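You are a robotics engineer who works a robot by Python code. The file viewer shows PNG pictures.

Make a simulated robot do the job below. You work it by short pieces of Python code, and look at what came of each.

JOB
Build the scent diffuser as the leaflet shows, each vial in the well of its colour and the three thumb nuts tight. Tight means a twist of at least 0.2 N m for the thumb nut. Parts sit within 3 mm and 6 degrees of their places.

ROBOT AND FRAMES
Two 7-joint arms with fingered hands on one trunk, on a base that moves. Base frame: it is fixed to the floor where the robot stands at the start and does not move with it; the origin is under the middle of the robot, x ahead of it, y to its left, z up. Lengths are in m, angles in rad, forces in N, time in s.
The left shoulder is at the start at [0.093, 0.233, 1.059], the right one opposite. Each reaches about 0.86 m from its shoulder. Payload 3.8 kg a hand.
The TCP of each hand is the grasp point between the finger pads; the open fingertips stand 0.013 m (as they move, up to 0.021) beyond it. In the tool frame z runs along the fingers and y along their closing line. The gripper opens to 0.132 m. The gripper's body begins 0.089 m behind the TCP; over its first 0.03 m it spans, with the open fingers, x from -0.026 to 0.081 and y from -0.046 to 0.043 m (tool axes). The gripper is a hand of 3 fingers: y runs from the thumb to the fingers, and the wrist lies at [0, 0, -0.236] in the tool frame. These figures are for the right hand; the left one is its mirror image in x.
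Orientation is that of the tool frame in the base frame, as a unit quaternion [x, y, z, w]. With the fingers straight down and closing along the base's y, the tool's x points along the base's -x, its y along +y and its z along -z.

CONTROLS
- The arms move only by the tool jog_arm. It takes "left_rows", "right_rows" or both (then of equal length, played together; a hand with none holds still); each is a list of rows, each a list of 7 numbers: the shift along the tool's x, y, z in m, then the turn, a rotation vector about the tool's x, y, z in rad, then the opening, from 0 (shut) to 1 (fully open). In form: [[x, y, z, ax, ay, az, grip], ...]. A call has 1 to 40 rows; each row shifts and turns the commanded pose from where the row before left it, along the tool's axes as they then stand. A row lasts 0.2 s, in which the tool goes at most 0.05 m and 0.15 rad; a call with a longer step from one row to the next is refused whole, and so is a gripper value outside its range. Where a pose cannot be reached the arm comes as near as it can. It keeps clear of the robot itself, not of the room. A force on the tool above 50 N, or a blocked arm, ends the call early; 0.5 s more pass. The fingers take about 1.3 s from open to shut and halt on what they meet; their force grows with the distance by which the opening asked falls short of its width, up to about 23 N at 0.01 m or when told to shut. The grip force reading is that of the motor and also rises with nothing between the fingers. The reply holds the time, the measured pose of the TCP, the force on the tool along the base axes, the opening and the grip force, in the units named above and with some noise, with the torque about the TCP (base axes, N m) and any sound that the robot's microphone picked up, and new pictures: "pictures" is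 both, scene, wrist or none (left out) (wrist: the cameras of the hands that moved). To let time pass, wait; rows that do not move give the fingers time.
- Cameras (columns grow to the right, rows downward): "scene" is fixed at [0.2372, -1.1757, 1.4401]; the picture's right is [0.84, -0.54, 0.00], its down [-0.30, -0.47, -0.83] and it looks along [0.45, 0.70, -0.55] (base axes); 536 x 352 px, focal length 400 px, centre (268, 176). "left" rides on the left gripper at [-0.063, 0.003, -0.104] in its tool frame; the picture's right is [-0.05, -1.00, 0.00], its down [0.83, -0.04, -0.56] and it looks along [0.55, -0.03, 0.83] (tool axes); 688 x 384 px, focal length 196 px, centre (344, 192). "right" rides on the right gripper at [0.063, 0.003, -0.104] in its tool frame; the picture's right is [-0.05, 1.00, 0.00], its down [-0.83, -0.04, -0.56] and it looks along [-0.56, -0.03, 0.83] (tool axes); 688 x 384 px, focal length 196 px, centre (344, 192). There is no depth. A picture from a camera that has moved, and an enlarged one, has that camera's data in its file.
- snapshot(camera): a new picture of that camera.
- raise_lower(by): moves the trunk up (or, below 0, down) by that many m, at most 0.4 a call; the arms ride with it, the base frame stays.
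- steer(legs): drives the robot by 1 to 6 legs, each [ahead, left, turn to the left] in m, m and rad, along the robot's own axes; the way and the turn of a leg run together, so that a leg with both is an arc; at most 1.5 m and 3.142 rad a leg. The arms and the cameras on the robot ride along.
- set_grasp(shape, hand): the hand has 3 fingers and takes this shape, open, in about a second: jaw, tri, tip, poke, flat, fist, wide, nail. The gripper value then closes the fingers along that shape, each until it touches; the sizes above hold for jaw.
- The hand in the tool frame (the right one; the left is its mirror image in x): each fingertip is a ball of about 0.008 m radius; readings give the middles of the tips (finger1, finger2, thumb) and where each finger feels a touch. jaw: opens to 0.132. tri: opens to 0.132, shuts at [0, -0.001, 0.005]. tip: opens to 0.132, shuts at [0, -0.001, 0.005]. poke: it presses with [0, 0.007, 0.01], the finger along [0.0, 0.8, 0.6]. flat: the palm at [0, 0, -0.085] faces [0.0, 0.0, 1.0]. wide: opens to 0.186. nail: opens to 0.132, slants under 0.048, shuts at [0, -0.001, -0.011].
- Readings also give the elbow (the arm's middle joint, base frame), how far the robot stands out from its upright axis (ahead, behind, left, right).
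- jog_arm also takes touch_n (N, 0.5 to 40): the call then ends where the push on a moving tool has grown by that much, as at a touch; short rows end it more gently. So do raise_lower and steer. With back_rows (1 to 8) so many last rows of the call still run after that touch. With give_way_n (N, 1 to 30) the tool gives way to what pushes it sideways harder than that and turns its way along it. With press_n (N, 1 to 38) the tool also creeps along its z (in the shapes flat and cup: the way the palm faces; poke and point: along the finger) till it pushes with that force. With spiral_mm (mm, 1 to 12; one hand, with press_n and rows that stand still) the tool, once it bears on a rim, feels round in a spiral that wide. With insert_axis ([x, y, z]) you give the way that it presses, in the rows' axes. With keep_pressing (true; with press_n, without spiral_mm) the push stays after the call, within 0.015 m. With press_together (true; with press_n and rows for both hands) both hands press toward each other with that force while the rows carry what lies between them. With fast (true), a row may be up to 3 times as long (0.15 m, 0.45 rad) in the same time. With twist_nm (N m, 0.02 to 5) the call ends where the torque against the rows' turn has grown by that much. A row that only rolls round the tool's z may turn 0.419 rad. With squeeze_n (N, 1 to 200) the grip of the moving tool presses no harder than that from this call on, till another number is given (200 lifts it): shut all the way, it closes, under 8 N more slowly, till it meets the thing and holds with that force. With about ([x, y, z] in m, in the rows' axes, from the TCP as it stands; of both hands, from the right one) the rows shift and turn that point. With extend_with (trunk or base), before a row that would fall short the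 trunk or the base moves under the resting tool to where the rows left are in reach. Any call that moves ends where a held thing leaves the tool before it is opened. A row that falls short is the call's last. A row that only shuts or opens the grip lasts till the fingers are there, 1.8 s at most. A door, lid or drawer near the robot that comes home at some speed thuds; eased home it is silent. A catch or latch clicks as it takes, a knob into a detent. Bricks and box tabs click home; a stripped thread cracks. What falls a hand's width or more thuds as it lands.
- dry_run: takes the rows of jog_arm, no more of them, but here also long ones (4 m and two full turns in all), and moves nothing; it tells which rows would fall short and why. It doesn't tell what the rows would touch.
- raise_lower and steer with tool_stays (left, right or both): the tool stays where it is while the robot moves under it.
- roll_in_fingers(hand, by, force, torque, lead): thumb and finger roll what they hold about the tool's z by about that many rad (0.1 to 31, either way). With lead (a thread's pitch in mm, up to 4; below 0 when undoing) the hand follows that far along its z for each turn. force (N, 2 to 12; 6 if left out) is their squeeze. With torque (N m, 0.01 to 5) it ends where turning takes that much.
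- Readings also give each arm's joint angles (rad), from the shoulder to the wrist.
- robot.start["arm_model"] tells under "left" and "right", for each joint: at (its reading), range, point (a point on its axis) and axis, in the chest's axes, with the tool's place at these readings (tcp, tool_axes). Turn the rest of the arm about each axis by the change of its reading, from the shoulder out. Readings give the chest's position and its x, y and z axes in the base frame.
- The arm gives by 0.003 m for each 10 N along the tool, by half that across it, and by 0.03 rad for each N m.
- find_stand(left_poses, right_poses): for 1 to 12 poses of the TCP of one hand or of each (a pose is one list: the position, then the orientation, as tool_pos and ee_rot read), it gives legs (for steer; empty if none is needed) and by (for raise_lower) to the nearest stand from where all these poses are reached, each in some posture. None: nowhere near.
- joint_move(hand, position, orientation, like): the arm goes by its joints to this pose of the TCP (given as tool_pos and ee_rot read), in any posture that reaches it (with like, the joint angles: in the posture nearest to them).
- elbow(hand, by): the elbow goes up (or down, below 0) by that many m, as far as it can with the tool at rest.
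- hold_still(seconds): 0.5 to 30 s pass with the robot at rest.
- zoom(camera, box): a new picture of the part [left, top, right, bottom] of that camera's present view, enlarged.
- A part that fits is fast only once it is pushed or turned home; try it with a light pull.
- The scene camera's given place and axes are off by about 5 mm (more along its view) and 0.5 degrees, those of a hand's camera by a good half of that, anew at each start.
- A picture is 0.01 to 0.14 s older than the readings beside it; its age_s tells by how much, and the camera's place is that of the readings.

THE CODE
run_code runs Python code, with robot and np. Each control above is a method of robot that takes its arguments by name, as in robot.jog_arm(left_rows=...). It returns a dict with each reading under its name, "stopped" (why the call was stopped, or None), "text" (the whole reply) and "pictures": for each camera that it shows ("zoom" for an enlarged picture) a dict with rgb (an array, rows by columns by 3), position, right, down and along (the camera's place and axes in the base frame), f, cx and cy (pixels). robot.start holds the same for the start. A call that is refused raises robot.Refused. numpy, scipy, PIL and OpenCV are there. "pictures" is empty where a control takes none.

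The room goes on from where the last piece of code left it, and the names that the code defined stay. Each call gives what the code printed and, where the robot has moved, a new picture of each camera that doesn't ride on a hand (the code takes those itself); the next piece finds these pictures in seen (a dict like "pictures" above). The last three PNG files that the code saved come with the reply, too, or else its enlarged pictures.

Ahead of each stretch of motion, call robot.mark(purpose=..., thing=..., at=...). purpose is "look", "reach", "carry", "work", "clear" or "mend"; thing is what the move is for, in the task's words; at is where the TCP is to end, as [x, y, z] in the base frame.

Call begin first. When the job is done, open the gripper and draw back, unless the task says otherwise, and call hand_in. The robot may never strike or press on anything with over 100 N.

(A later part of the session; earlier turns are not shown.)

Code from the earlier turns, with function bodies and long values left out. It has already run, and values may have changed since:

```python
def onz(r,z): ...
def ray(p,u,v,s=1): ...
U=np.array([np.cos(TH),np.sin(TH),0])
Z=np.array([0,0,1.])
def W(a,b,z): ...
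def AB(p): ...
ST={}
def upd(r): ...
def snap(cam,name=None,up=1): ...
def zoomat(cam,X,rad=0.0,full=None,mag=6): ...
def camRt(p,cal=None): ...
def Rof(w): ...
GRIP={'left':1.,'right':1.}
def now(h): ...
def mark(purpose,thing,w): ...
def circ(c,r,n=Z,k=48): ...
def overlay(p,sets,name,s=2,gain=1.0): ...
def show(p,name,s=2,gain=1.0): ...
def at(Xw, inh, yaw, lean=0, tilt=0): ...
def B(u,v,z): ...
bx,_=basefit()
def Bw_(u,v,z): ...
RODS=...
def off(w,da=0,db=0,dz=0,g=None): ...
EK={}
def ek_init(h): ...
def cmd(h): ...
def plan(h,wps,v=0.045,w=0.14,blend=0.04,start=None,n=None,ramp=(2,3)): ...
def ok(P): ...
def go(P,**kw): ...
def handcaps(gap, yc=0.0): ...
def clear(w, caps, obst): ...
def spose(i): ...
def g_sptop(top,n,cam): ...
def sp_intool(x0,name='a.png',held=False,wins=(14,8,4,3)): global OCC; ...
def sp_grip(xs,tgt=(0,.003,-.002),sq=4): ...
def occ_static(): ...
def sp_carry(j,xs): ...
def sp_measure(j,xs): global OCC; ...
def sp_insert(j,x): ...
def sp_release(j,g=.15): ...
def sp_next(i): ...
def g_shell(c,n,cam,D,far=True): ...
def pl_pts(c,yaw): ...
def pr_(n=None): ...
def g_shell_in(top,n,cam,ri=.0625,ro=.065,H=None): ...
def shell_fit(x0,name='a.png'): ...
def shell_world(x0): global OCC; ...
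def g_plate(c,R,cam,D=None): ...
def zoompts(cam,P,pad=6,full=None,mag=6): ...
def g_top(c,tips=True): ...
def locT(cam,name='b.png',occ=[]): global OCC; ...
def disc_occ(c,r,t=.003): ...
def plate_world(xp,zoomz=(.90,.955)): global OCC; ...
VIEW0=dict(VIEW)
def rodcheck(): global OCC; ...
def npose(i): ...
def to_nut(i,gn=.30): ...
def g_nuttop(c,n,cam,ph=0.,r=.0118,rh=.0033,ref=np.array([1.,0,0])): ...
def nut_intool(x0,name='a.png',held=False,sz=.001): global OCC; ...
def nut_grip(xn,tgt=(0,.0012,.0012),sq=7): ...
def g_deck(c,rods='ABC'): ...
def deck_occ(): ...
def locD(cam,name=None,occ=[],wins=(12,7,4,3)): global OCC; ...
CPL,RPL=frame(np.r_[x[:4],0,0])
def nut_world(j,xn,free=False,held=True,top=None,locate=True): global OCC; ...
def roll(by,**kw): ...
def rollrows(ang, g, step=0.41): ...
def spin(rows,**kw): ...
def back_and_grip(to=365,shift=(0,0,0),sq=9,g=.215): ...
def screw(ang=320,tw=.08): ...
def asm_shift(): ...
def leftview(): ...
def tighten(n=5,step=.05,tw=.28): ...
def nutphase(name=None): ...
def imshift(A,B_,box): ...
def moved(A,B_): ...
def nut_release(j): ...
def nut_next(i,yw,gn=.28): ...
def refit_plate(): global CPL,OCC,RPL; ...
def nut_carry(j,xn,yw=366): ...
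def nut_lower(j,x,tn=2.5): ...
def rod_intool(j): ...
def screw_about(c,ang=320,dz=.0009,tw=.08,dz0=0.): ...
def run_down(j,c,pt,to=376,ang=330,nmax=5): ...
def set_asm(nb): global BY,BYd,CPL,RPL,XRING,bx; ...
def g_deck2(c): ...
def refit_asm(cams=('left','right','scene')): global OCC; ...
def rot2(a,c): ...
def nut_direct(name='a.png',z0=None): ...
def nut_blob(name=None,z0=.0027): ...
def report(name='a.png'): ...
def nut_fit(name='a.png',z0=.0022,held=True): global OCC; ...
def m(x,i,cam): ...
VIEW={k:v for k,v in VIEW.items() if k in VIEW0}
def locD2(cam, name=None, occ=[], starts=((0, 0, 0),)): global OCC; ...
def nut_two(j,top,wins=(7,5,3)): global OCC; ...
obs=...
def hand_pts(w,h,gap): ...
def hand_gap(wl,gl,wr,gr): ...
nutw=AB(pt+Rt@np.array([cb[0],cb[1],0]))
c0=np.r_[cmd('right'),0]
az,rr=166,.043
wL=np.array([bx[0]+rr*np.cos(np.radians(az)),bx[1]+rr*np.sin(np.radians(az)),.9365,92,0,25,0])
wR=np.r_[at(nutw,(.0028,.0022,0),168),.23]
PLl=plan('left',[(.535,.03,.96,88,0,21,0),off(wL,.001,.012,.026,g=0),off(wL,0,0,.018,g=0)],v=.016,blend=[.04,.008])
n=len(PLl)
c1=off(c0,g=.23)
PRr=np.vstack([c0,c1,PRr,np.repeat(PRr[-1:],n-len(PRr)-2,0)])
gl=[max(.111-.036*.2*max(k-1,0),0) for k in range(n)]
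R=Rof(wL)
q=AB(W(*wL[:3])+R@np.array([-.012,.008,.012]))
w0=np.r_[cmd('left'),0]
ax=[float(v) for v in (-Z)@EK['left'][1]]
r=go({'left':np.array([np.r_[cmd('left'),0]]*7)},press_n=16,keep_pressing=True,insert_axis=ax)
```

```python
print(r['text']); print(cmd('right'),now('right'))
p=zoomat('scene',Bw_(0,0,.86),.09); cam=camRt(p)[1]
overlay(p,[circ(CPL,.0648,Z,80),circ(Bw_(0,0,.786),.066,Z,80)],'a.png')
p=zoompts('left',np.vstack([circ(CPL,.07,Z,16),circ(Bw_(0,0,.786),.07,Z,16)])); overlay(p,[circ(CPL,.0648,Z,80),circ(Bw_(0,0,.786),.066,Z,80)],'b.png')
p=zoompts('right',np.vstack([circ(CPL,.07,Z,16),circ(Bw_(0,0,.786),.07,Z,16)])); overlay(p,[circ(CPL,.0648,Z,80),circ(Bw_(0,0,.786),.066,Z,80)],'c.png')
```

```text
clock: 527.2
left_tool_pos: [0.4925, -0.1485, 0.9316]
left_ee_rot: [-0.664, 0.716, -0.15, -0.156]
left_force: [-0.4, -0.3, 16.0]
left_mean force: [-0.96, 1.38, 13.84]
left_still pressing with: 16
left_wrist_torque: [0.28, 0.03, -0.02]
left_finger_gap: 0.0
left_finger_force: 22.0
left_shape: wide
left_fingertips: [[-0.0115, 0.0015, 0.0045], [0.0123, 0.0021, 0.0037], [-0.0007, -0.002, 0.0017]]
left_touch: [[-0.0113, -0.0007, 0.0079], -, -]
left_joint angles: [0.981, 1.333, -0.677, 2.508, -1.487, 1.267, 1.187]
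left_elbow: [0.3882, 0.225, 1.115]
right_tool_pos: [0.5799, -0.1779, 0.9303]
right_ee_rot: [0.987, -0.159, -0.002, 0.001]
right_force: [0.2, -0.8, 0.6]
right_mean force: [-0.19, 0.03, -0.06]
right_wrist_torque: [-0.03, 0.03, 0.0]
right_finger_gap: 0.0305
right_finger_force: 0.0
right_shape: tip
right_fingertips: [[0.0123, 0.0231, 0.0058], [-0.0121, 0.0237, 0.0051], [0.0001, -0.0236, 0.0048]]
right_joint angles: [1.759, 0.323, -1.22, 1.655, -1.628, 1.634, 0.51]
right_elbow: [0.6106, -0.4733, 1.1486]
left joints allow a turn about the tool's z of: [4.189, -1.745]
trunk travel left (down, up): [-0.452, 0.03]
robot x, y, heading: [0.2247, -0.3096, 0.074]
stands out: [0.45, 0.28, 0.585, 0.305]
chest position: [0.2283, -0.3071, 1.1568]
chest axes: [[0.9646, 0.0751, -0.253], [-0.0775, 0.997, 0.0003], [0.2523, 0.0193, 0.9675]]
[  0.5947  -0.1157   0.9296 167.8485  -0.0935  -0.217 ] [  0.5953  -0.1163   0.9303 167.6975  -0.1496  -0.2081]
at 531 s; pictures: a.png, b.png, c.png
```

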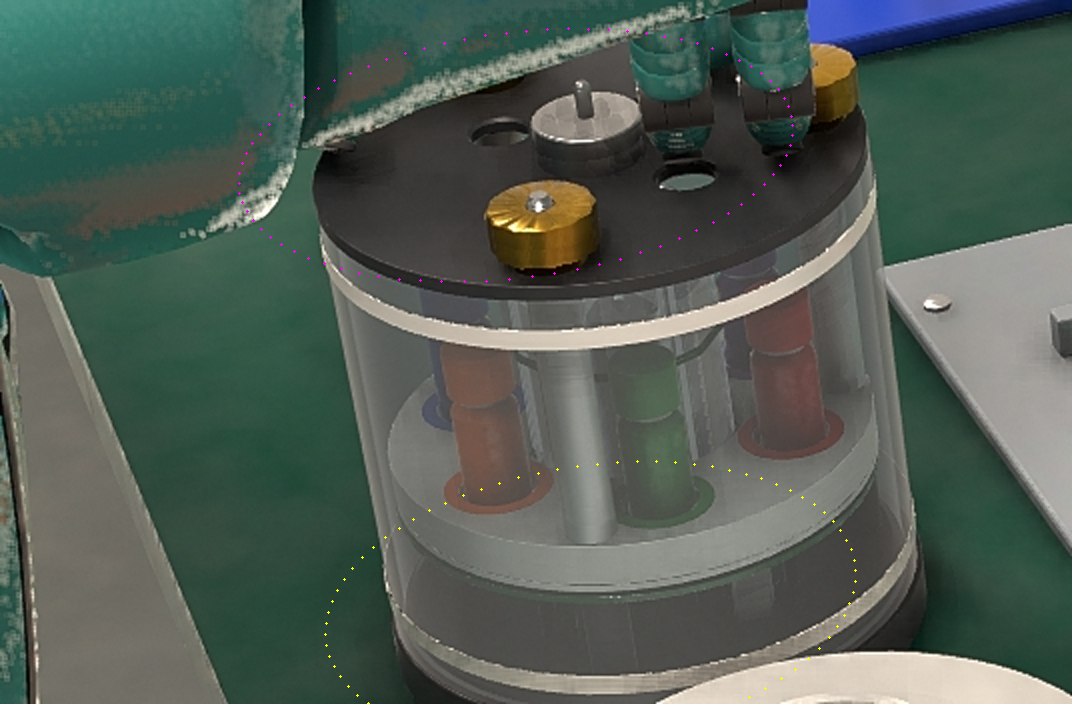

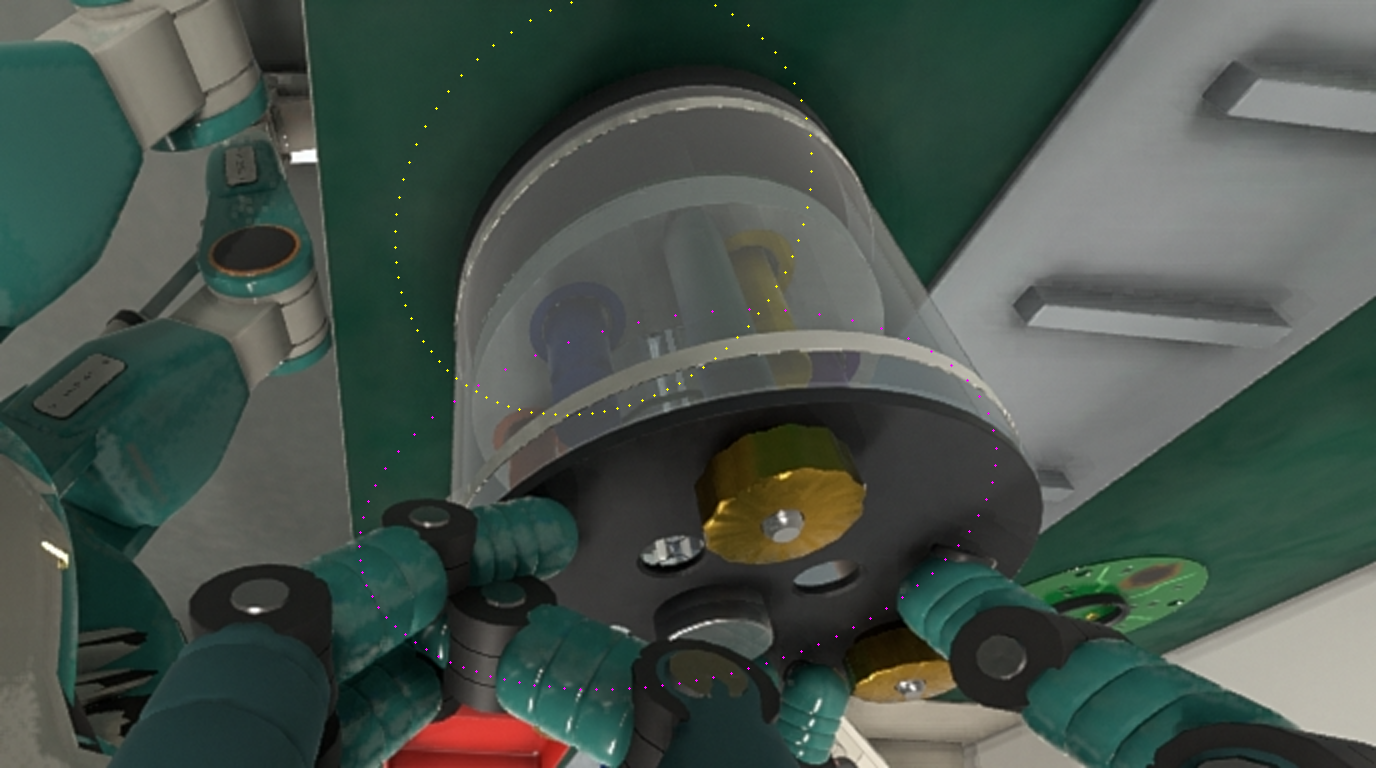

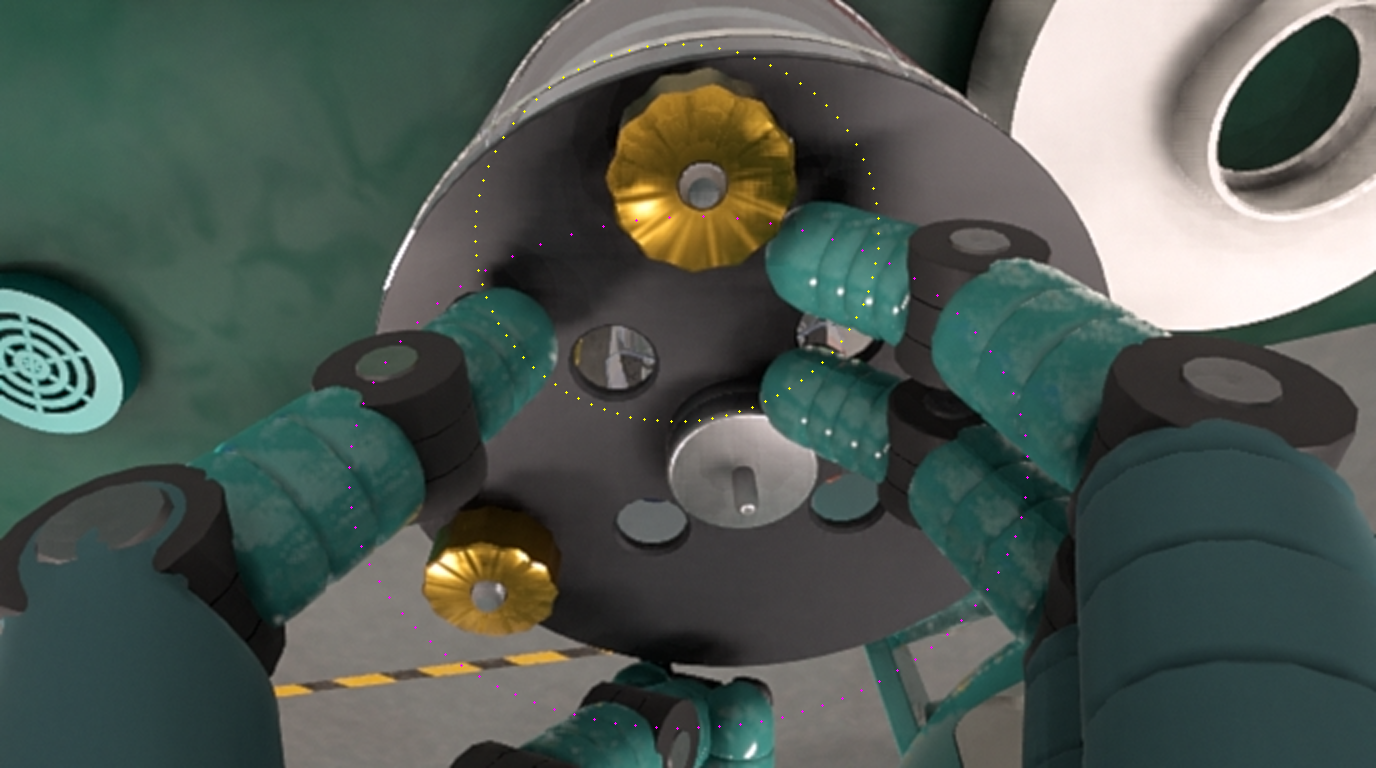

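```python
robot.mark(purpose='mend',thing='diffuser slid under the holding finger',at=[float(v) for v in W(wL[0],wL[1],.96)])
up=Z@EK['left'][1]
r=upd(robot.jog_arm(left_rows=[[*map(float,up*d),0,0,0,0] for d in(.012,.014,.008)])); ek_init('left'); print(r['text']); print(cmd('left'))
p=zoomat('scene',Bw_(0,0,.86),.10); overlay(p,[circ(CPL,.0648,Z,80),circ(Bw_(0,0,.786),.066,Z,80)],'a.png')
p=zoompts('left',np.vstack([circ(CPL,.08,Z,16),circ(Bw_(0,0,.786),.08,Z,16)])); overlay(p,[circ(CPL,.0648,Z,80),circ(Bw_(0,0,.786),.066,Z,80)],'b.png')
p=zoompts('right',np.vstack([circ(CPL,.085,Z,16),circ(Bw_(0,0,.786),.07,Z,16)])); overlay(p,[circ(CPL,.0648,Z,80),circ(Bw_(0,0,.786),.066,Z,80)],'c.png')
```

```text
clock: 531.8
left_tool_pos: [0.492, -0.1482, 0.9563]
left_ee_rot: [-0.665, 0.715, -0.145, -0.159]
left_force: [0.1, 0.2, -1.0]
left_wrist_torque: [-0.01, 0.0, -0.04]
left_finger_gap: 0.0
left_finger_force: 21.9
left_shape: wide
left_fingertips: [[-0.0115, 0.0004, 0.004], [0.0126, 0.0008, 0.0049], [-0.0003, 0.0, 0.002]]
left_joint angles: [1.038, 1.346, -0.63, 2.506, -1.391, 1.304, 1.21]
left_elbow: [0.3916, 0.2269, 1.1289]
right_tool_pos: [0.5813, -0.1778, 0.9302]
right_ee_rot: [0.988, -0.157, -0.002, 0.001]
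right_force: [-0.3, -0.6, 0.2]
right_wrist_torque: [0.02, 0.01, 0.04]
right_finger_gap: 0.0311
right_finger_force: 0.0
right_shape: tip
right_fingertips: [[0.0118, 0.0244, 0.0049], [-0.0121, 0.0237, 0.0051], [0.0001, -0.0236, 0.0048]]
right_joint angles: [1.761, 0.325, -1.22, 1.656, -1.628, 1.635, 0.508]
right_elbow: [0.6106, -0.4733, 1.1486]
left joints allow a turn about the tool's z of: [4.189, -1.745]
trunk travel left (down, up): [-0.452, 0.03]
robot x, y, heading: [0.2246, -0.3096, 0.074]
stands out: [0.451, 0.28, 0.585, 0.305]
chest position: [0.2298, -0.3077, 1.1571]
chest axes: [[0.9642, 0.075, -0.2543], [-0.0776, 0.997, 0.0], [0.2536, 0.0197, 0.9671]]
[ 0.5048 -0.096   0.9563 91.7979 -0.2361 24.8552]
at 533 s; pictures: scene, a.png, b.png, c.png
```

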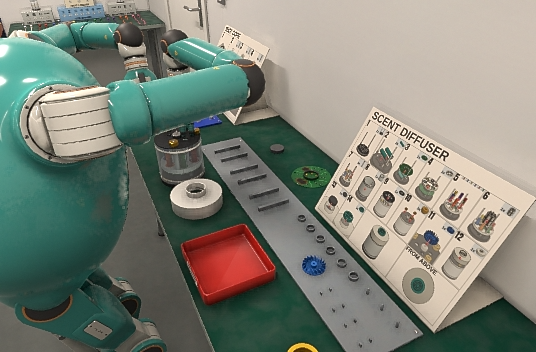

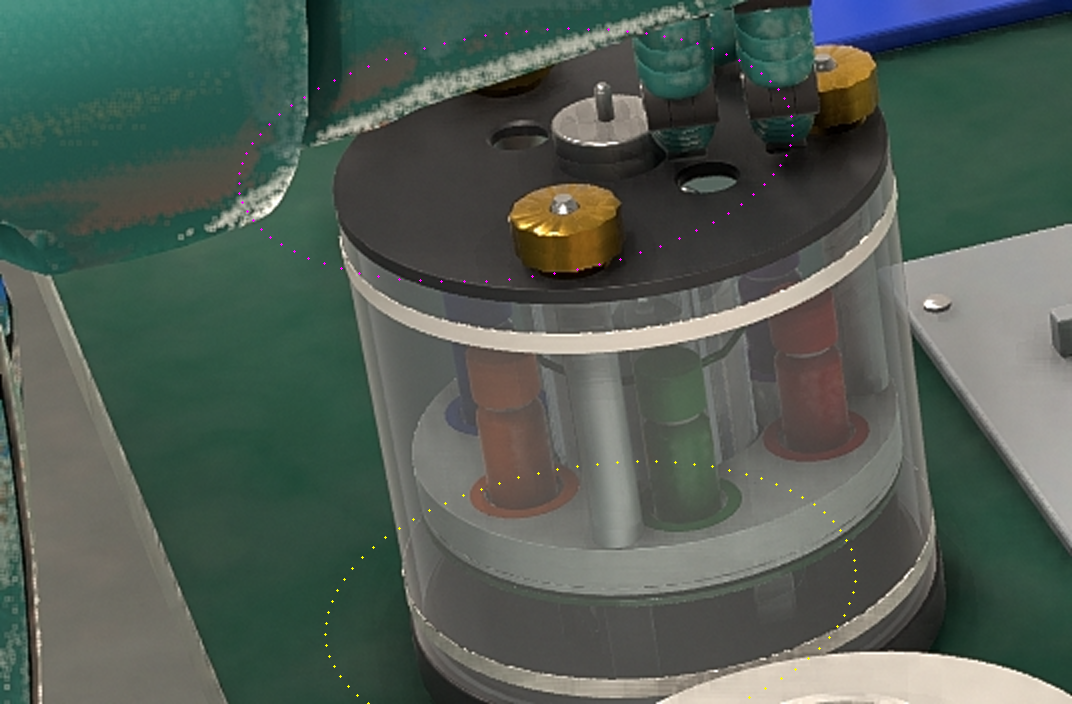

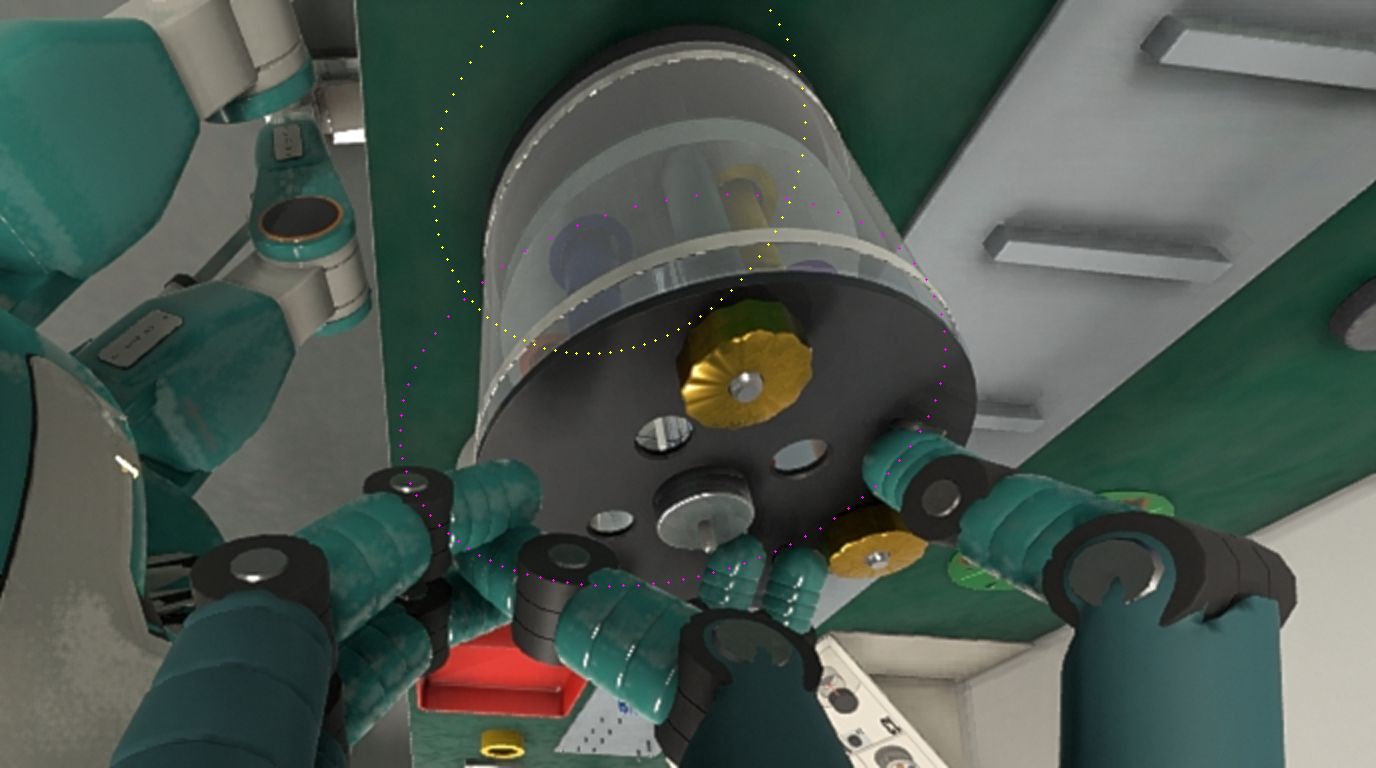

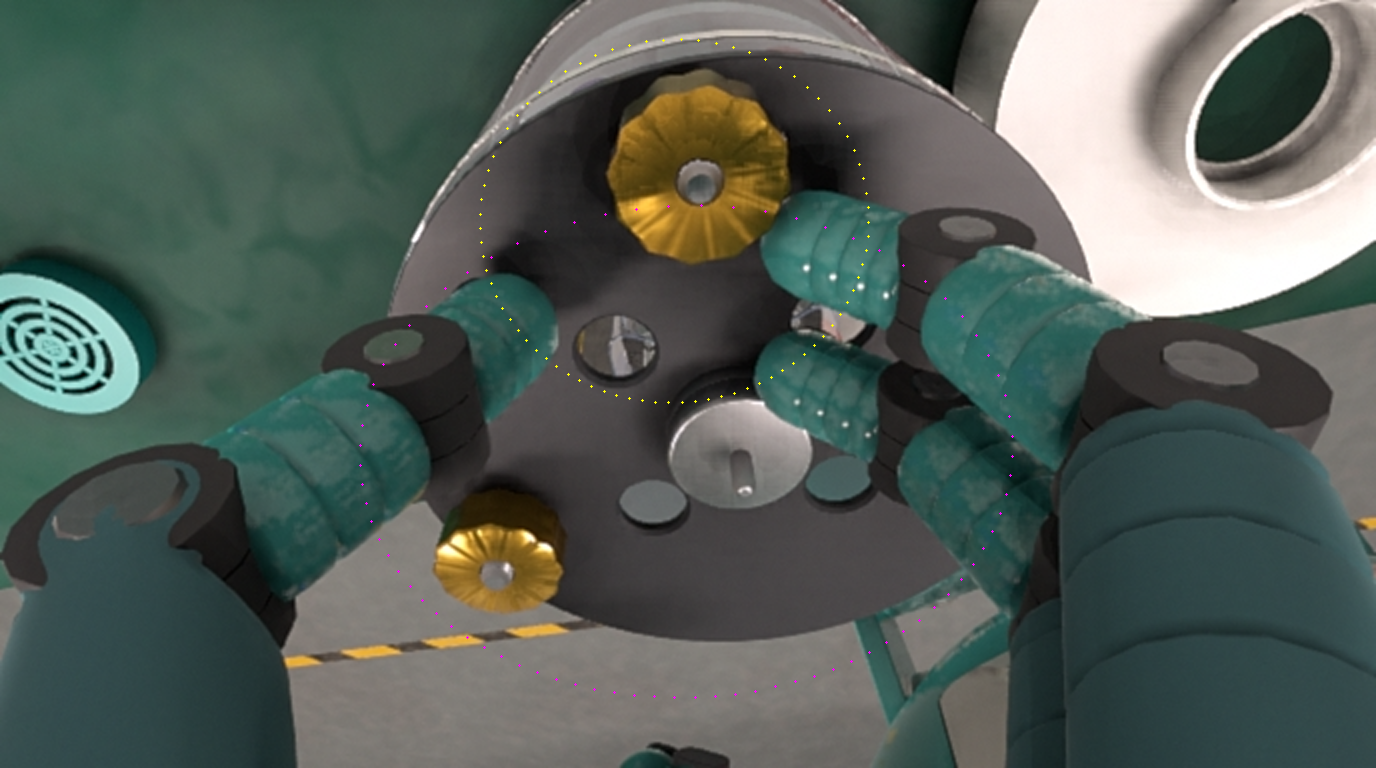

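```python
qC=AB(onz(ray(p,700/2,186/2),.930)); qA=AB(onz(ray(p,497/2,574/2),.930)); print(qC,qA,np.linalg.norm(qC-qA))
d=qA[:2]-qC[:2]; d0=np.array(RODS['A'])-np.array(RODS['C']); yw=np.arctan2(d[1],d[0])-np.arctan2(d0[1],d0[0]); c=(qA[:2]+qC[:2])/2-rot2(yw,(np.array(RODS['A'])+np.array(RODS['C']))/2); print(c,yw)
VIEW={k:v for k,v in VIEW.items() if k in VIEW0}
set_asm(np.r_[c,yw]); refit_asm(wins=(10,7,5,3),sy=.02); print(bx)
```

```text
[ 0.6172 -0.1282  0.93  ] [ 0.5542 -0.0739  0.93  ] 0.08319313031191544
[ 0.5662 -0.1236] -0.10067136739513316
moved [-0.82  1.08] 0.11 [ 1.  -0.7 -1.5 -0.1 -0.4  0.2 -0.1  0.2  0.2] (0.63, 0.48, [244, 206, 227])
[ 0.5654 -0.1226 -0.0987]
at 535 s; pictures: a.png, b.png, c.png
```

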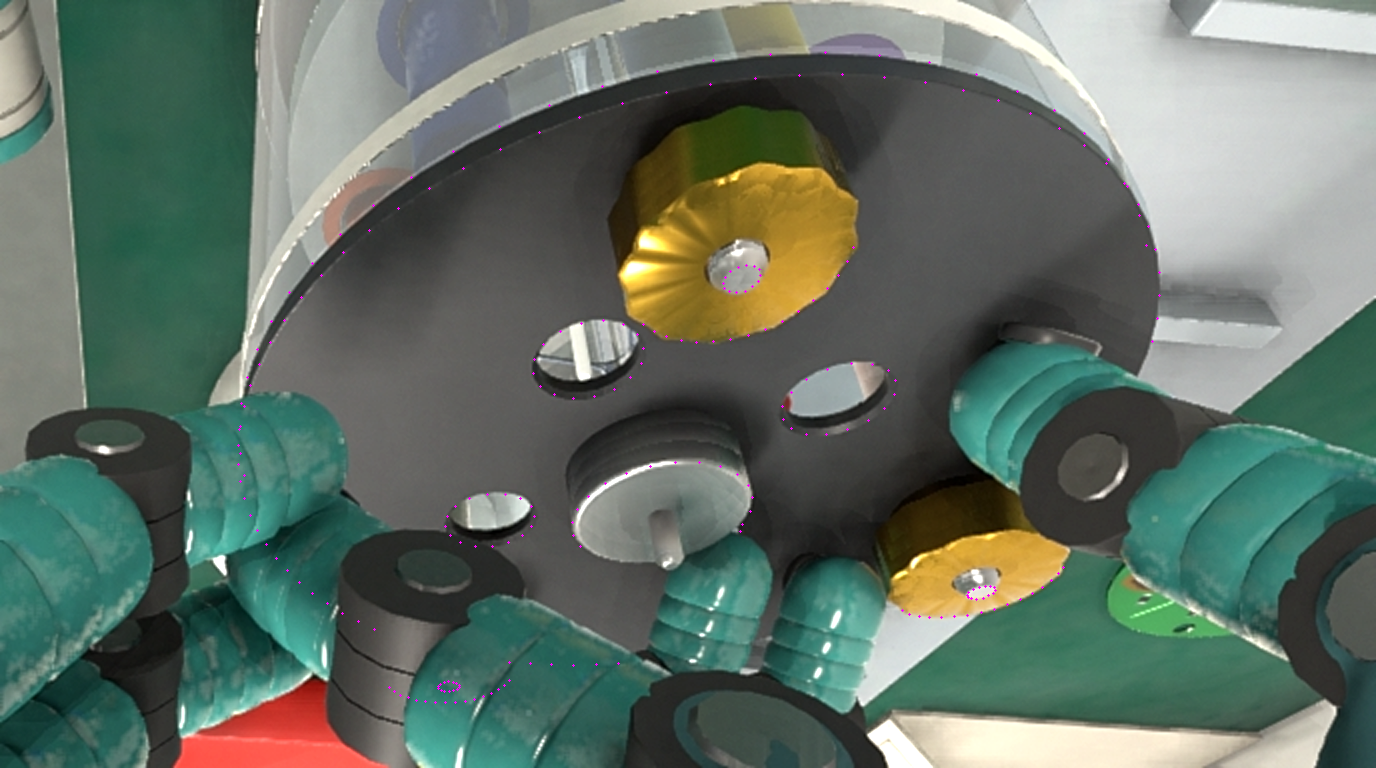

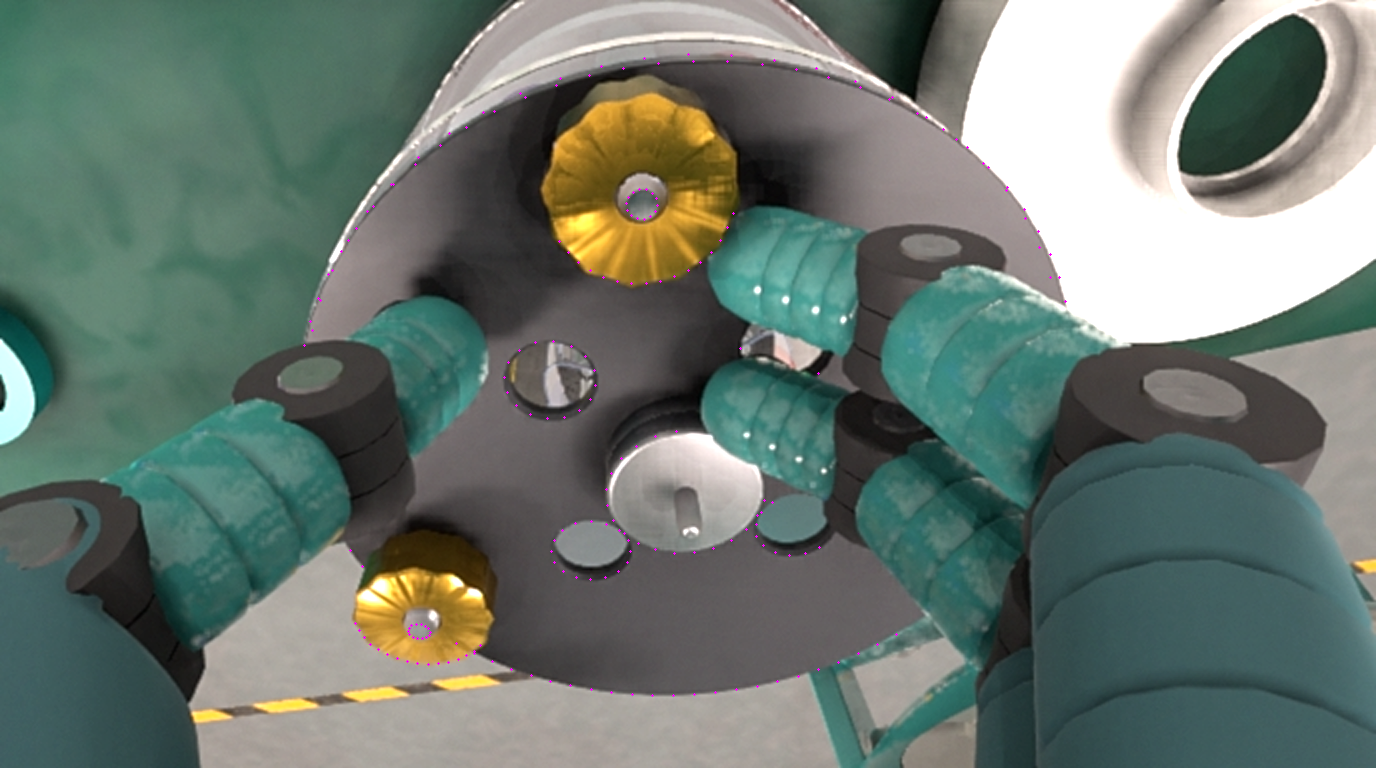

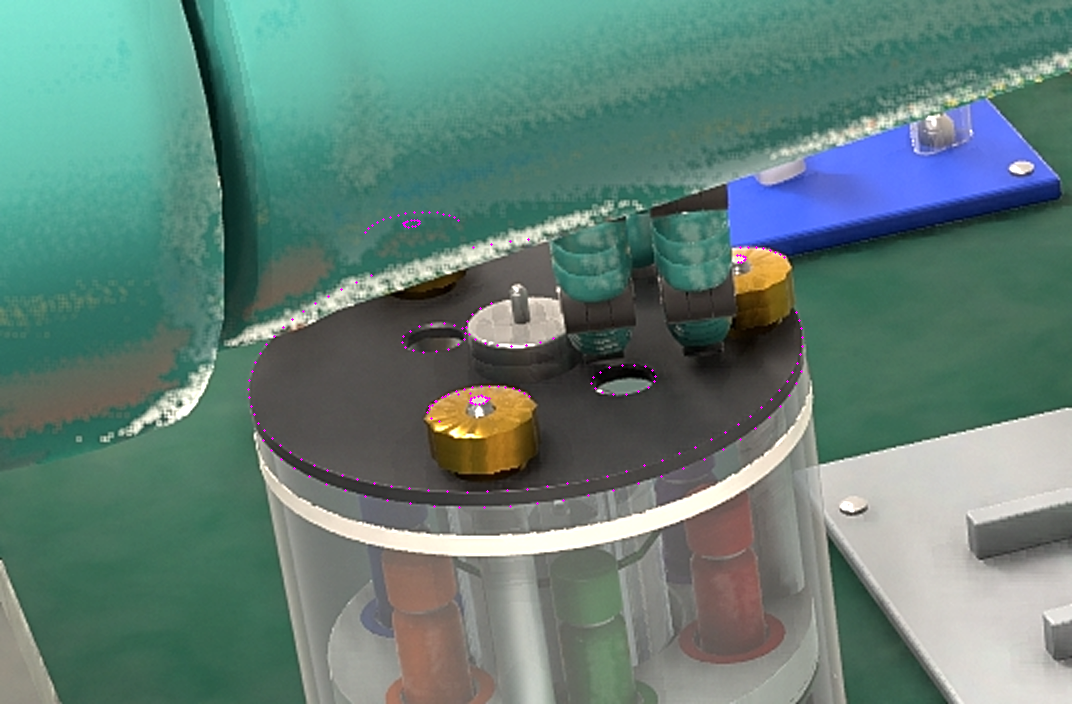

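```python
obs=[(*B(*RODS[k],0)[:2],.9275,.012) for k in 'AB']+[(*B(*RODS[k],0)[:2],.930,.003) for k in 'AB']+[(bx[0],bx[1],.924,.013),(bx[0],bx[1],.933,.002)]
obsC=obs+[(*B(*RODS['C'],0)[:2],.9275,.012)]
c,pt=rod_intool('C')
pt,Rt=EK['right'][:2]; nutw=AB(pt+Rt@np.array([c[0],c[1],0])); wR=np.r_[at(nutw,(.0020,.0022,0),168),.23]; wR[2]=.9303; c0=np.r_[cmd('right'),.23]
dy=AB(Rt@np.array([0,c[1]-.0022,0]))
PRr=plan('right',[off(c0,*(dy*.8),g=.27),off(wR,g=.27),wR],v=.008,blend=.004,ramp=(1,2)); n=len(PRr)
wL=np.array([bx[0]-.0625,bx[1]+.011,.9295,92,0,25,.15]); GRIP['left']=0
PLl=plan('left',[off(wL,0,0,.009)],n=n-1)
print(n,[round(clear(w_,handcaps(w_[6]*.132),obsC)*1000,1) for w_ in PRr],round(clear(off(wL,dz=-.004),handcaps(.028),obs)*1000),[round(hand_gap(off(wL,dz=-.004),.028,[*wR[:3],y,0,0],.03)*1000) for y in(80,90,100,120,140,168)],[round(hand_gap(a,.028,b,.03)*1000) for a,b in zip(PLl,PRr)],ok({'left':PLl,'right':PRr}))
```

```text
view right [-0.13 -0.    0.36 -0.34 -0.14  0.19] sd [0.26 0.25 0.21 1.48 1.54 1.57] (0.44, 0.83, [145])
rod tip in tool [ 0.0237  0.0067 -0.0005] tcp z 0.9297
6 [np.float64(-3.1), np.float64(1.3), np.float64(2.6), np.float64(2.7), np.float64(3.6), np.float64(2.1)] 15 [-2, 3, 10, 26, 36, 36] [14, 16, 21, 27, 31, 32] (True, 'every row is in reach')
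at 539 s; pictures: scene, 1565_zoom.png
```

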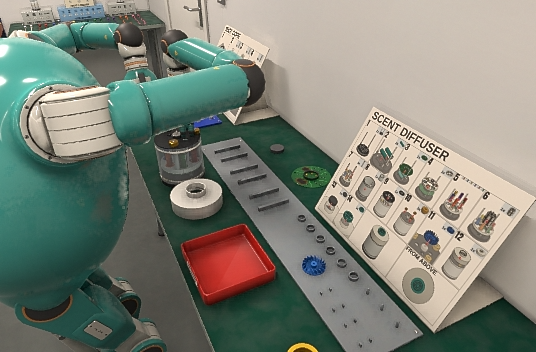

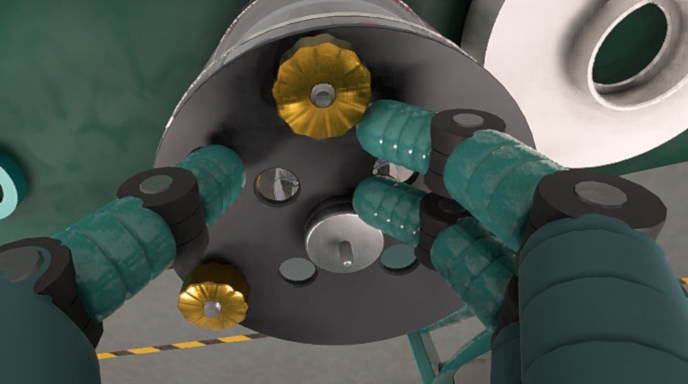

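```python
mark('mend','thumb nut',wR)
r=go({'left':PLl,'right':PRr})
print(ST['left_fingertips'])
cb=nut_blob('a.png'); show(zoomat('scene',W(*wL[:2],.92)+U*.03,.06),'b.png'); p=snap('left','c.png')
```

```text
left at [ 0.5057 -0.1128  0.9382 92.2995  0.1672 25.3336] F [-0.5 -0.4 -0.2] T [0.01, 0.01, 0.0] gap 0.0276 gf 0.1 q [0.791, 0.97, -0.344, 2.513, -1.571, 1.67, 1.283]
right at [  0.6167  -0.1249   0.931  168.2804  -0.3044   0.2794] F [-0.6  0.  -0.9] T [-0.01, 0.0, 0.0] gap 0.0302 gf 0.0 q [1.759, 0.363, -1.218, 1.646, -1.628, 1.639, 0.452]
t 541.0 []
[[-0.0121, 0.0214, 0.0051], [0.0122, 0.022, 0.0052], [-0.0001, -0.023, 0.004]]
nut in hand [0.0026 0.0018 0.0027] 104
at 541 s; pictures: scene, a.png, b.png, c.png
```

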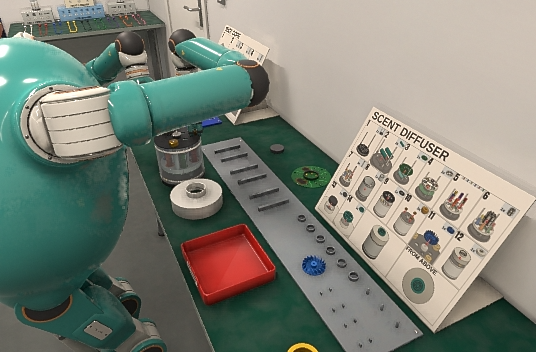

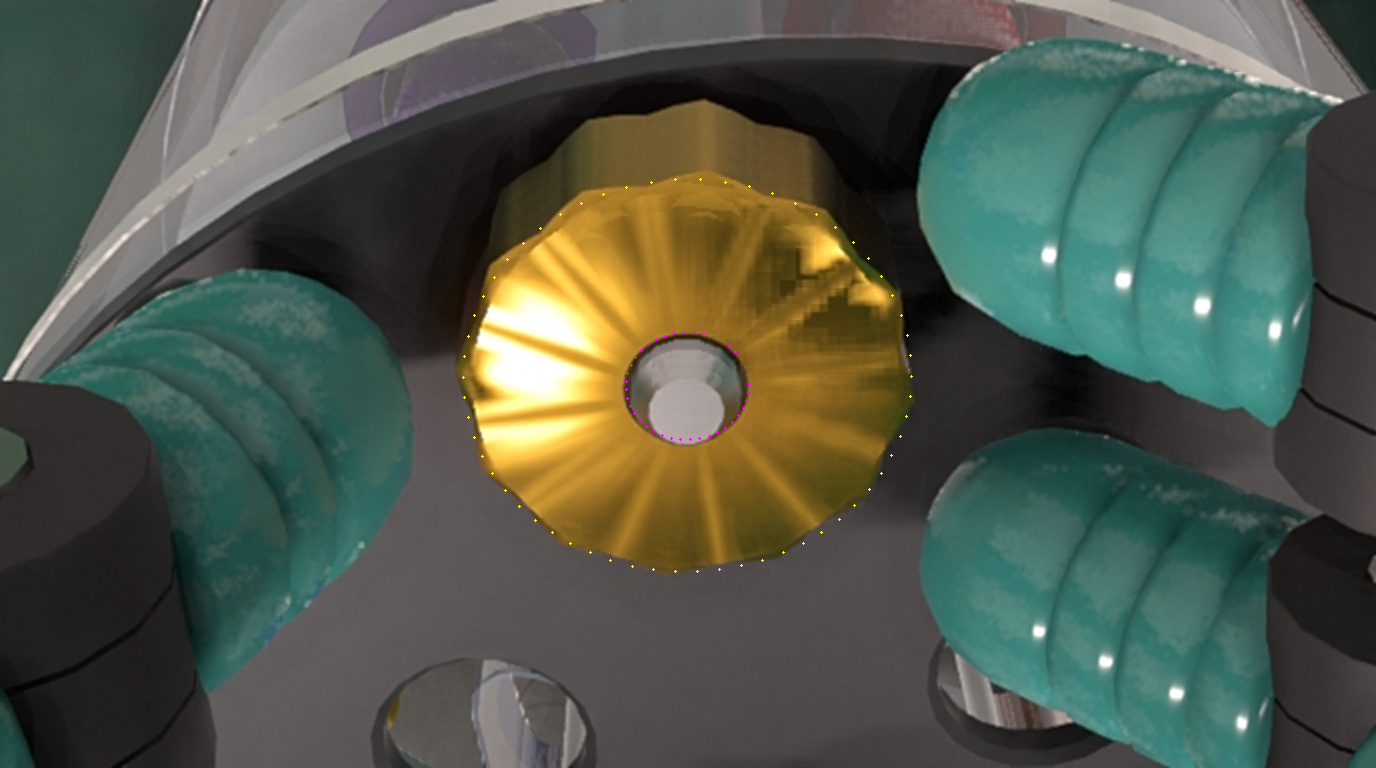

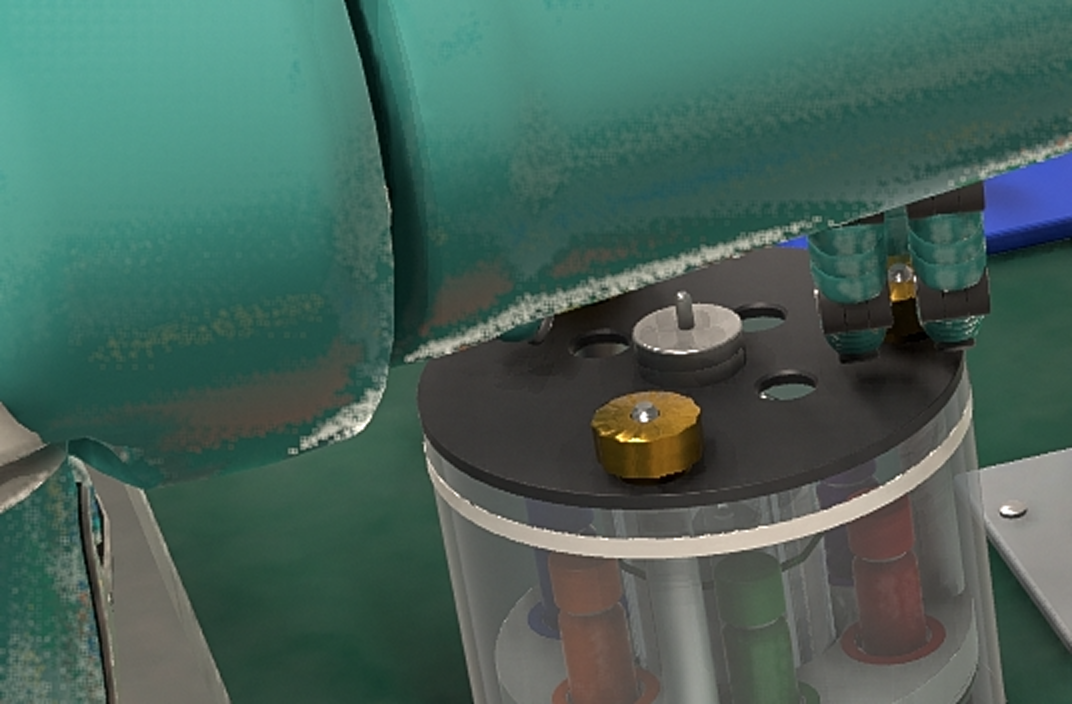

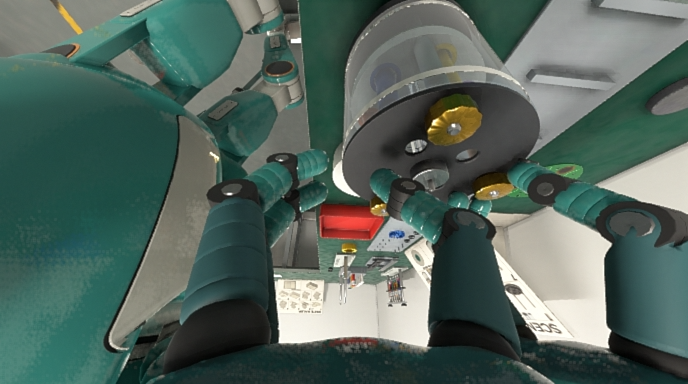

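```python
mark('work','thumb nut',cmd('right'))
w0=np.r_[cmd('left'),.15]; dz=.9245-w0[2]; print(w0,dz)
PLl=np.array([w0]+[off(w0,0,0,dz*f) for f in(.25,.55,.75,.88,1,1,1)])
c0=np.r_[cmd('right'),.23]; c1=off(c0,*AB(EK['right'][1]@np.array([.0006,-.0004,0])))
PRr=np.array([c0,off(c1,g=.2)]+[off(c1,g=0)]*6)
r=go({'left':PLl,'right':PRr},squeeze_n=22)
print(ST['left_fingertips'],ST['left_mean force'],ST['right_mean force'])
cb=report()
```

```text
[ 0.5043 -0.1122  0.9384 92.1569  0.0916 25.1696  0.15  ] -0.013870343404113084
!! off right [-0.0047  0.0012  0.0001  0.0008  0.0053  0.0095]
left at [ 0.5045 -0.111   0.9275 92.2042  0.8587 25.4866] F [ 0.5  0.1 10.9] T [-0.11, -0.38, 0.04] gap 0.0296 gf 0.1 q [0.735, 0.925, -0.323, 2.515, -1.628, 1.703, 1.253]
right at [  0.6098  -0.1237   0.9315 168.6386  -0.1478  -0.2092] F [-10.9   0.3   2.8] T [0.07, 0.25, 0.04] gap 0.0148 gf 0.0 q [1.756, 0.358, -1.218, 1.644, -1.623, 1.635, 0.45]
t 542.9 ['left_mean force: [1.28, -0.11, 9.45]', 'right_mean force: [-7.55, 1.16, 0.62]']
[[-0.0114, 0.0229, 0.005], [0.0122, 0.022, 0.0052], [-0.0001, -0.023, 0.004]] [1.28, -0.11, 9.45] [-7.55, 1.16, 0.62]
F tool [-10.7   2.   -2.8] Tz 0.04 [[0.0124, 0.0212, 0.0046], [-0.0118, 0.0048, 0.0044], [-0.0005, -0.0163, 0.0028]] left [0.5, 0.0, 10.9] [-0.0114, 0.0229, 0.005] [0.4901, -0.1631, 0.9275]
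nut in hand [-0.006  -0.0032  0.0027] 19
at 543 s; pictures: scene, a.png
```

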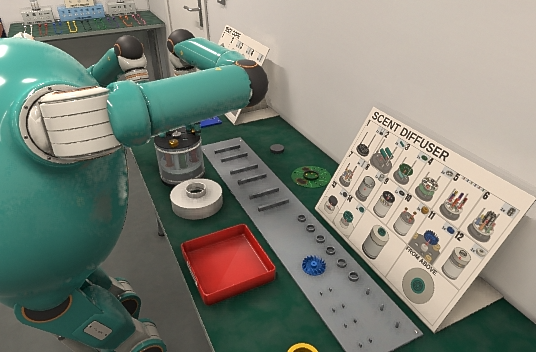

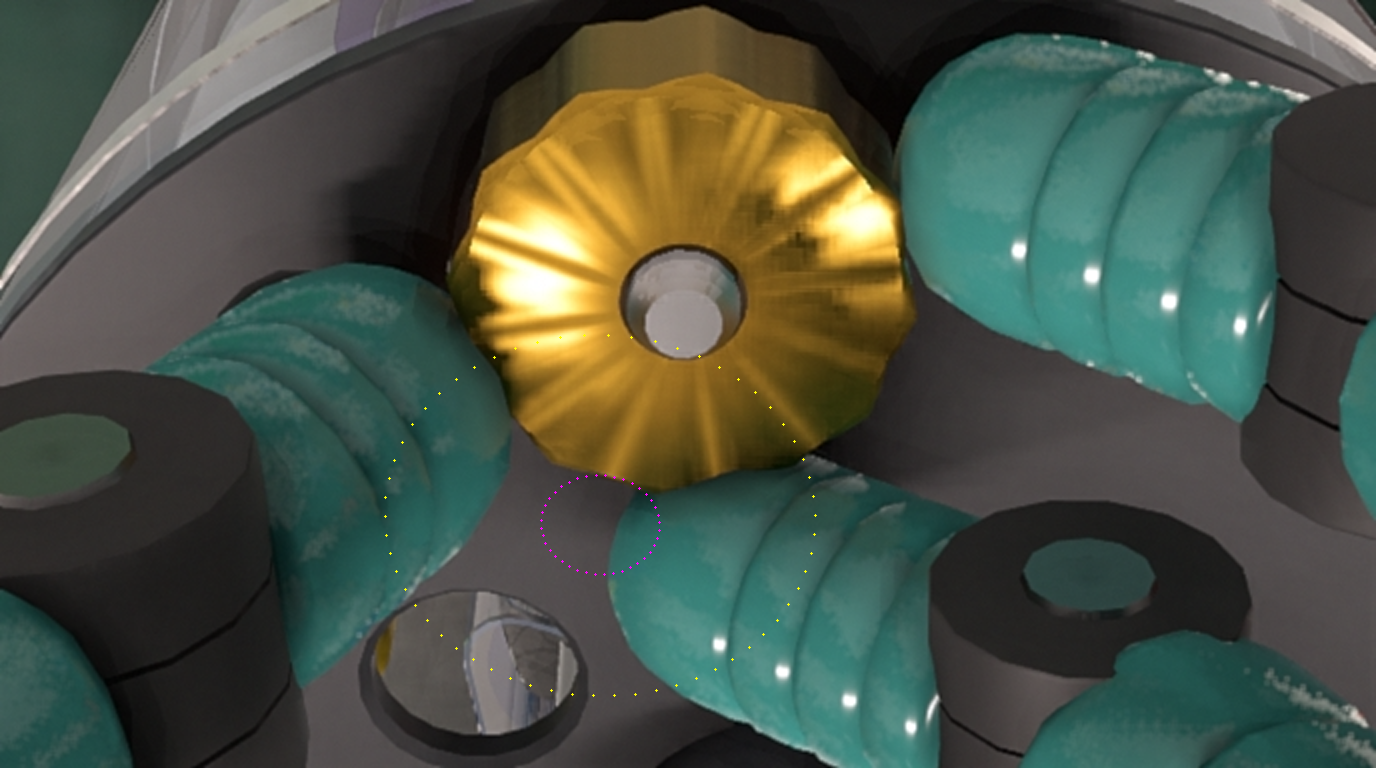

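```python
print(r['text'])
r=upd(robot.hold_still(seconds=.5)); print(r['text'])
show(zoomat('scene',Bw_(0,0,.93),.16),'a.png'); p=snap('left','b.png',2); p=snap('right','c.png',2)
```

```text
clock: 542.9
left_tool_pos: [0.4901, -0.1631, 0.9275]
left_ee_rot: [-0.665, 0.713, -0.156, -0.156]
left_force: [0.5, 0.0, 10.9]
left_mean force: [1.28, -0.11, 9.45]
left_wrist_torque: [-0.11, -0.38, 0.04]
left_finger_gap: 0.0296
left_finger_force: 0.1
left_shape: wide
left_fingertips: [[-0.0114, 0.0229, 0.005], [0.0122, 0.022, 0.0052], [-0.0001, -0.023, 0.004]]
left_joint angles: [0.735, 0.925, -0.323, 2.515, -1.628, 1.703, 1.253]
left_elbow: [0.3877, 0.1768, 0.9864]
right_tool_pos: [0.5935, -0.1868, 0.9315]
right_ee_rot: [0.989, -0.151, -0.002, 0.001]
right_force: [-10.8, 1.4, 2.8]
right_mean force: [-7.55, 1.16, 0.62]
right_wrist_torque: [0.07, 0.25, 0.04]
right_finger_gap: 0.0148
right_finger_force: 0.0
right_shape: tip
right_fingertips: [[0.0124, 0.0212, 0.0046], [-0.0118, 0.0048, 0.0044], [-0.0005, -0.0163, 0.0028]]
right_joint angles: [1.756, 0.358, -1.218, 1.644, -1.623, 1.635, 0.45]
right_elbow: [0.6112, -0.4864, 1.1505]
left joints allow a turn about the tool's z of: [4.189, -1.745]
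right joints allow a turn about the tool's z of: [2.618, -3.316]
trunk travel left (down, up): [-0.452, 0.03]
robot x, y, heading: [0.2246, -0.3096, 0.076]
stands out: [0.464, 0.28, 0.543, 0.303]
chest position: [0.2282, -0.3073, 1.1558]
chest axes: [[0.9643, 0.0751, -0.254], [-0.0777, 0.997, -0.0001], [0.2532, 0.0198, 0.9672]]
clock: 544.7
left_tool_pos: [0.4884, -0.1641, 0.9269]
left_ee_rot: [-0.666, 0.713, -0.156, -0.155]
left_force: [1.0, 0.4, 8.4]
left_mean force: [1.05, 0.66, 10.05]
left_wrist_torque: [0.0, -0.31, 0.02]
left_finger_gap: 0.0296
left_finger_force: 0.1
left_shape: wide
left_fingertips: [[-0.0114, 0.0229, 0.005], [0.0122, 0.022, 0.0052], [-0.0002, -0.023, 0.003]]
left_joint angles: [0.737, 0.925, -0.325, 2.513, -1.627, 1.705, 1.253]
left_elbow: [0.3877, 0.1768, 0.9864]
right_tool_pos: [0.6002, -0.1903, 0.9396]
right_ee_rot: [0.988, -0.154, 0.005, 0.004]
right_force: [-2.0, -4.5, 19.0]
right_mean force: [-2.55, -5.03, 19.88]
right_wrist_torque: [-0.31, -0.05, -0.05]
right_finger_gap: 0.0014
right_finger_force: 5.1
right_shape: tip
right_fingertips: [[0.0116, 0.0179, 0.0052], [-0.0118, -0.0081, -0.0001], [0.0001, 0.0023, -0.0006]]
right_touch: [-, -, [0.0044, 0.0021, 0.009]]
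right_joint angles: [1.77, 0.363, -1.211, 1.642, -1.621, 1.649, 0.454]
right_elbow: [0.6151, -0.4861, 1.154]
trunk travel left (down, up): [-0.452, 0.03]
robot x, y, heading: [0.2246, -0.3097, 0.074]
stands out: [0.467, 0.28, 0.543, 0.304]
chest position: [0.2287, -0.3085, 1.1566]
chest axes: [[0.9643, 0.0751, -0.2538], [-0.0775, 0.997, 0.0007], [0.253, 0.019, 0.9673]]
at 545 s; pictures: scene, a.png, b.png, c.png
```

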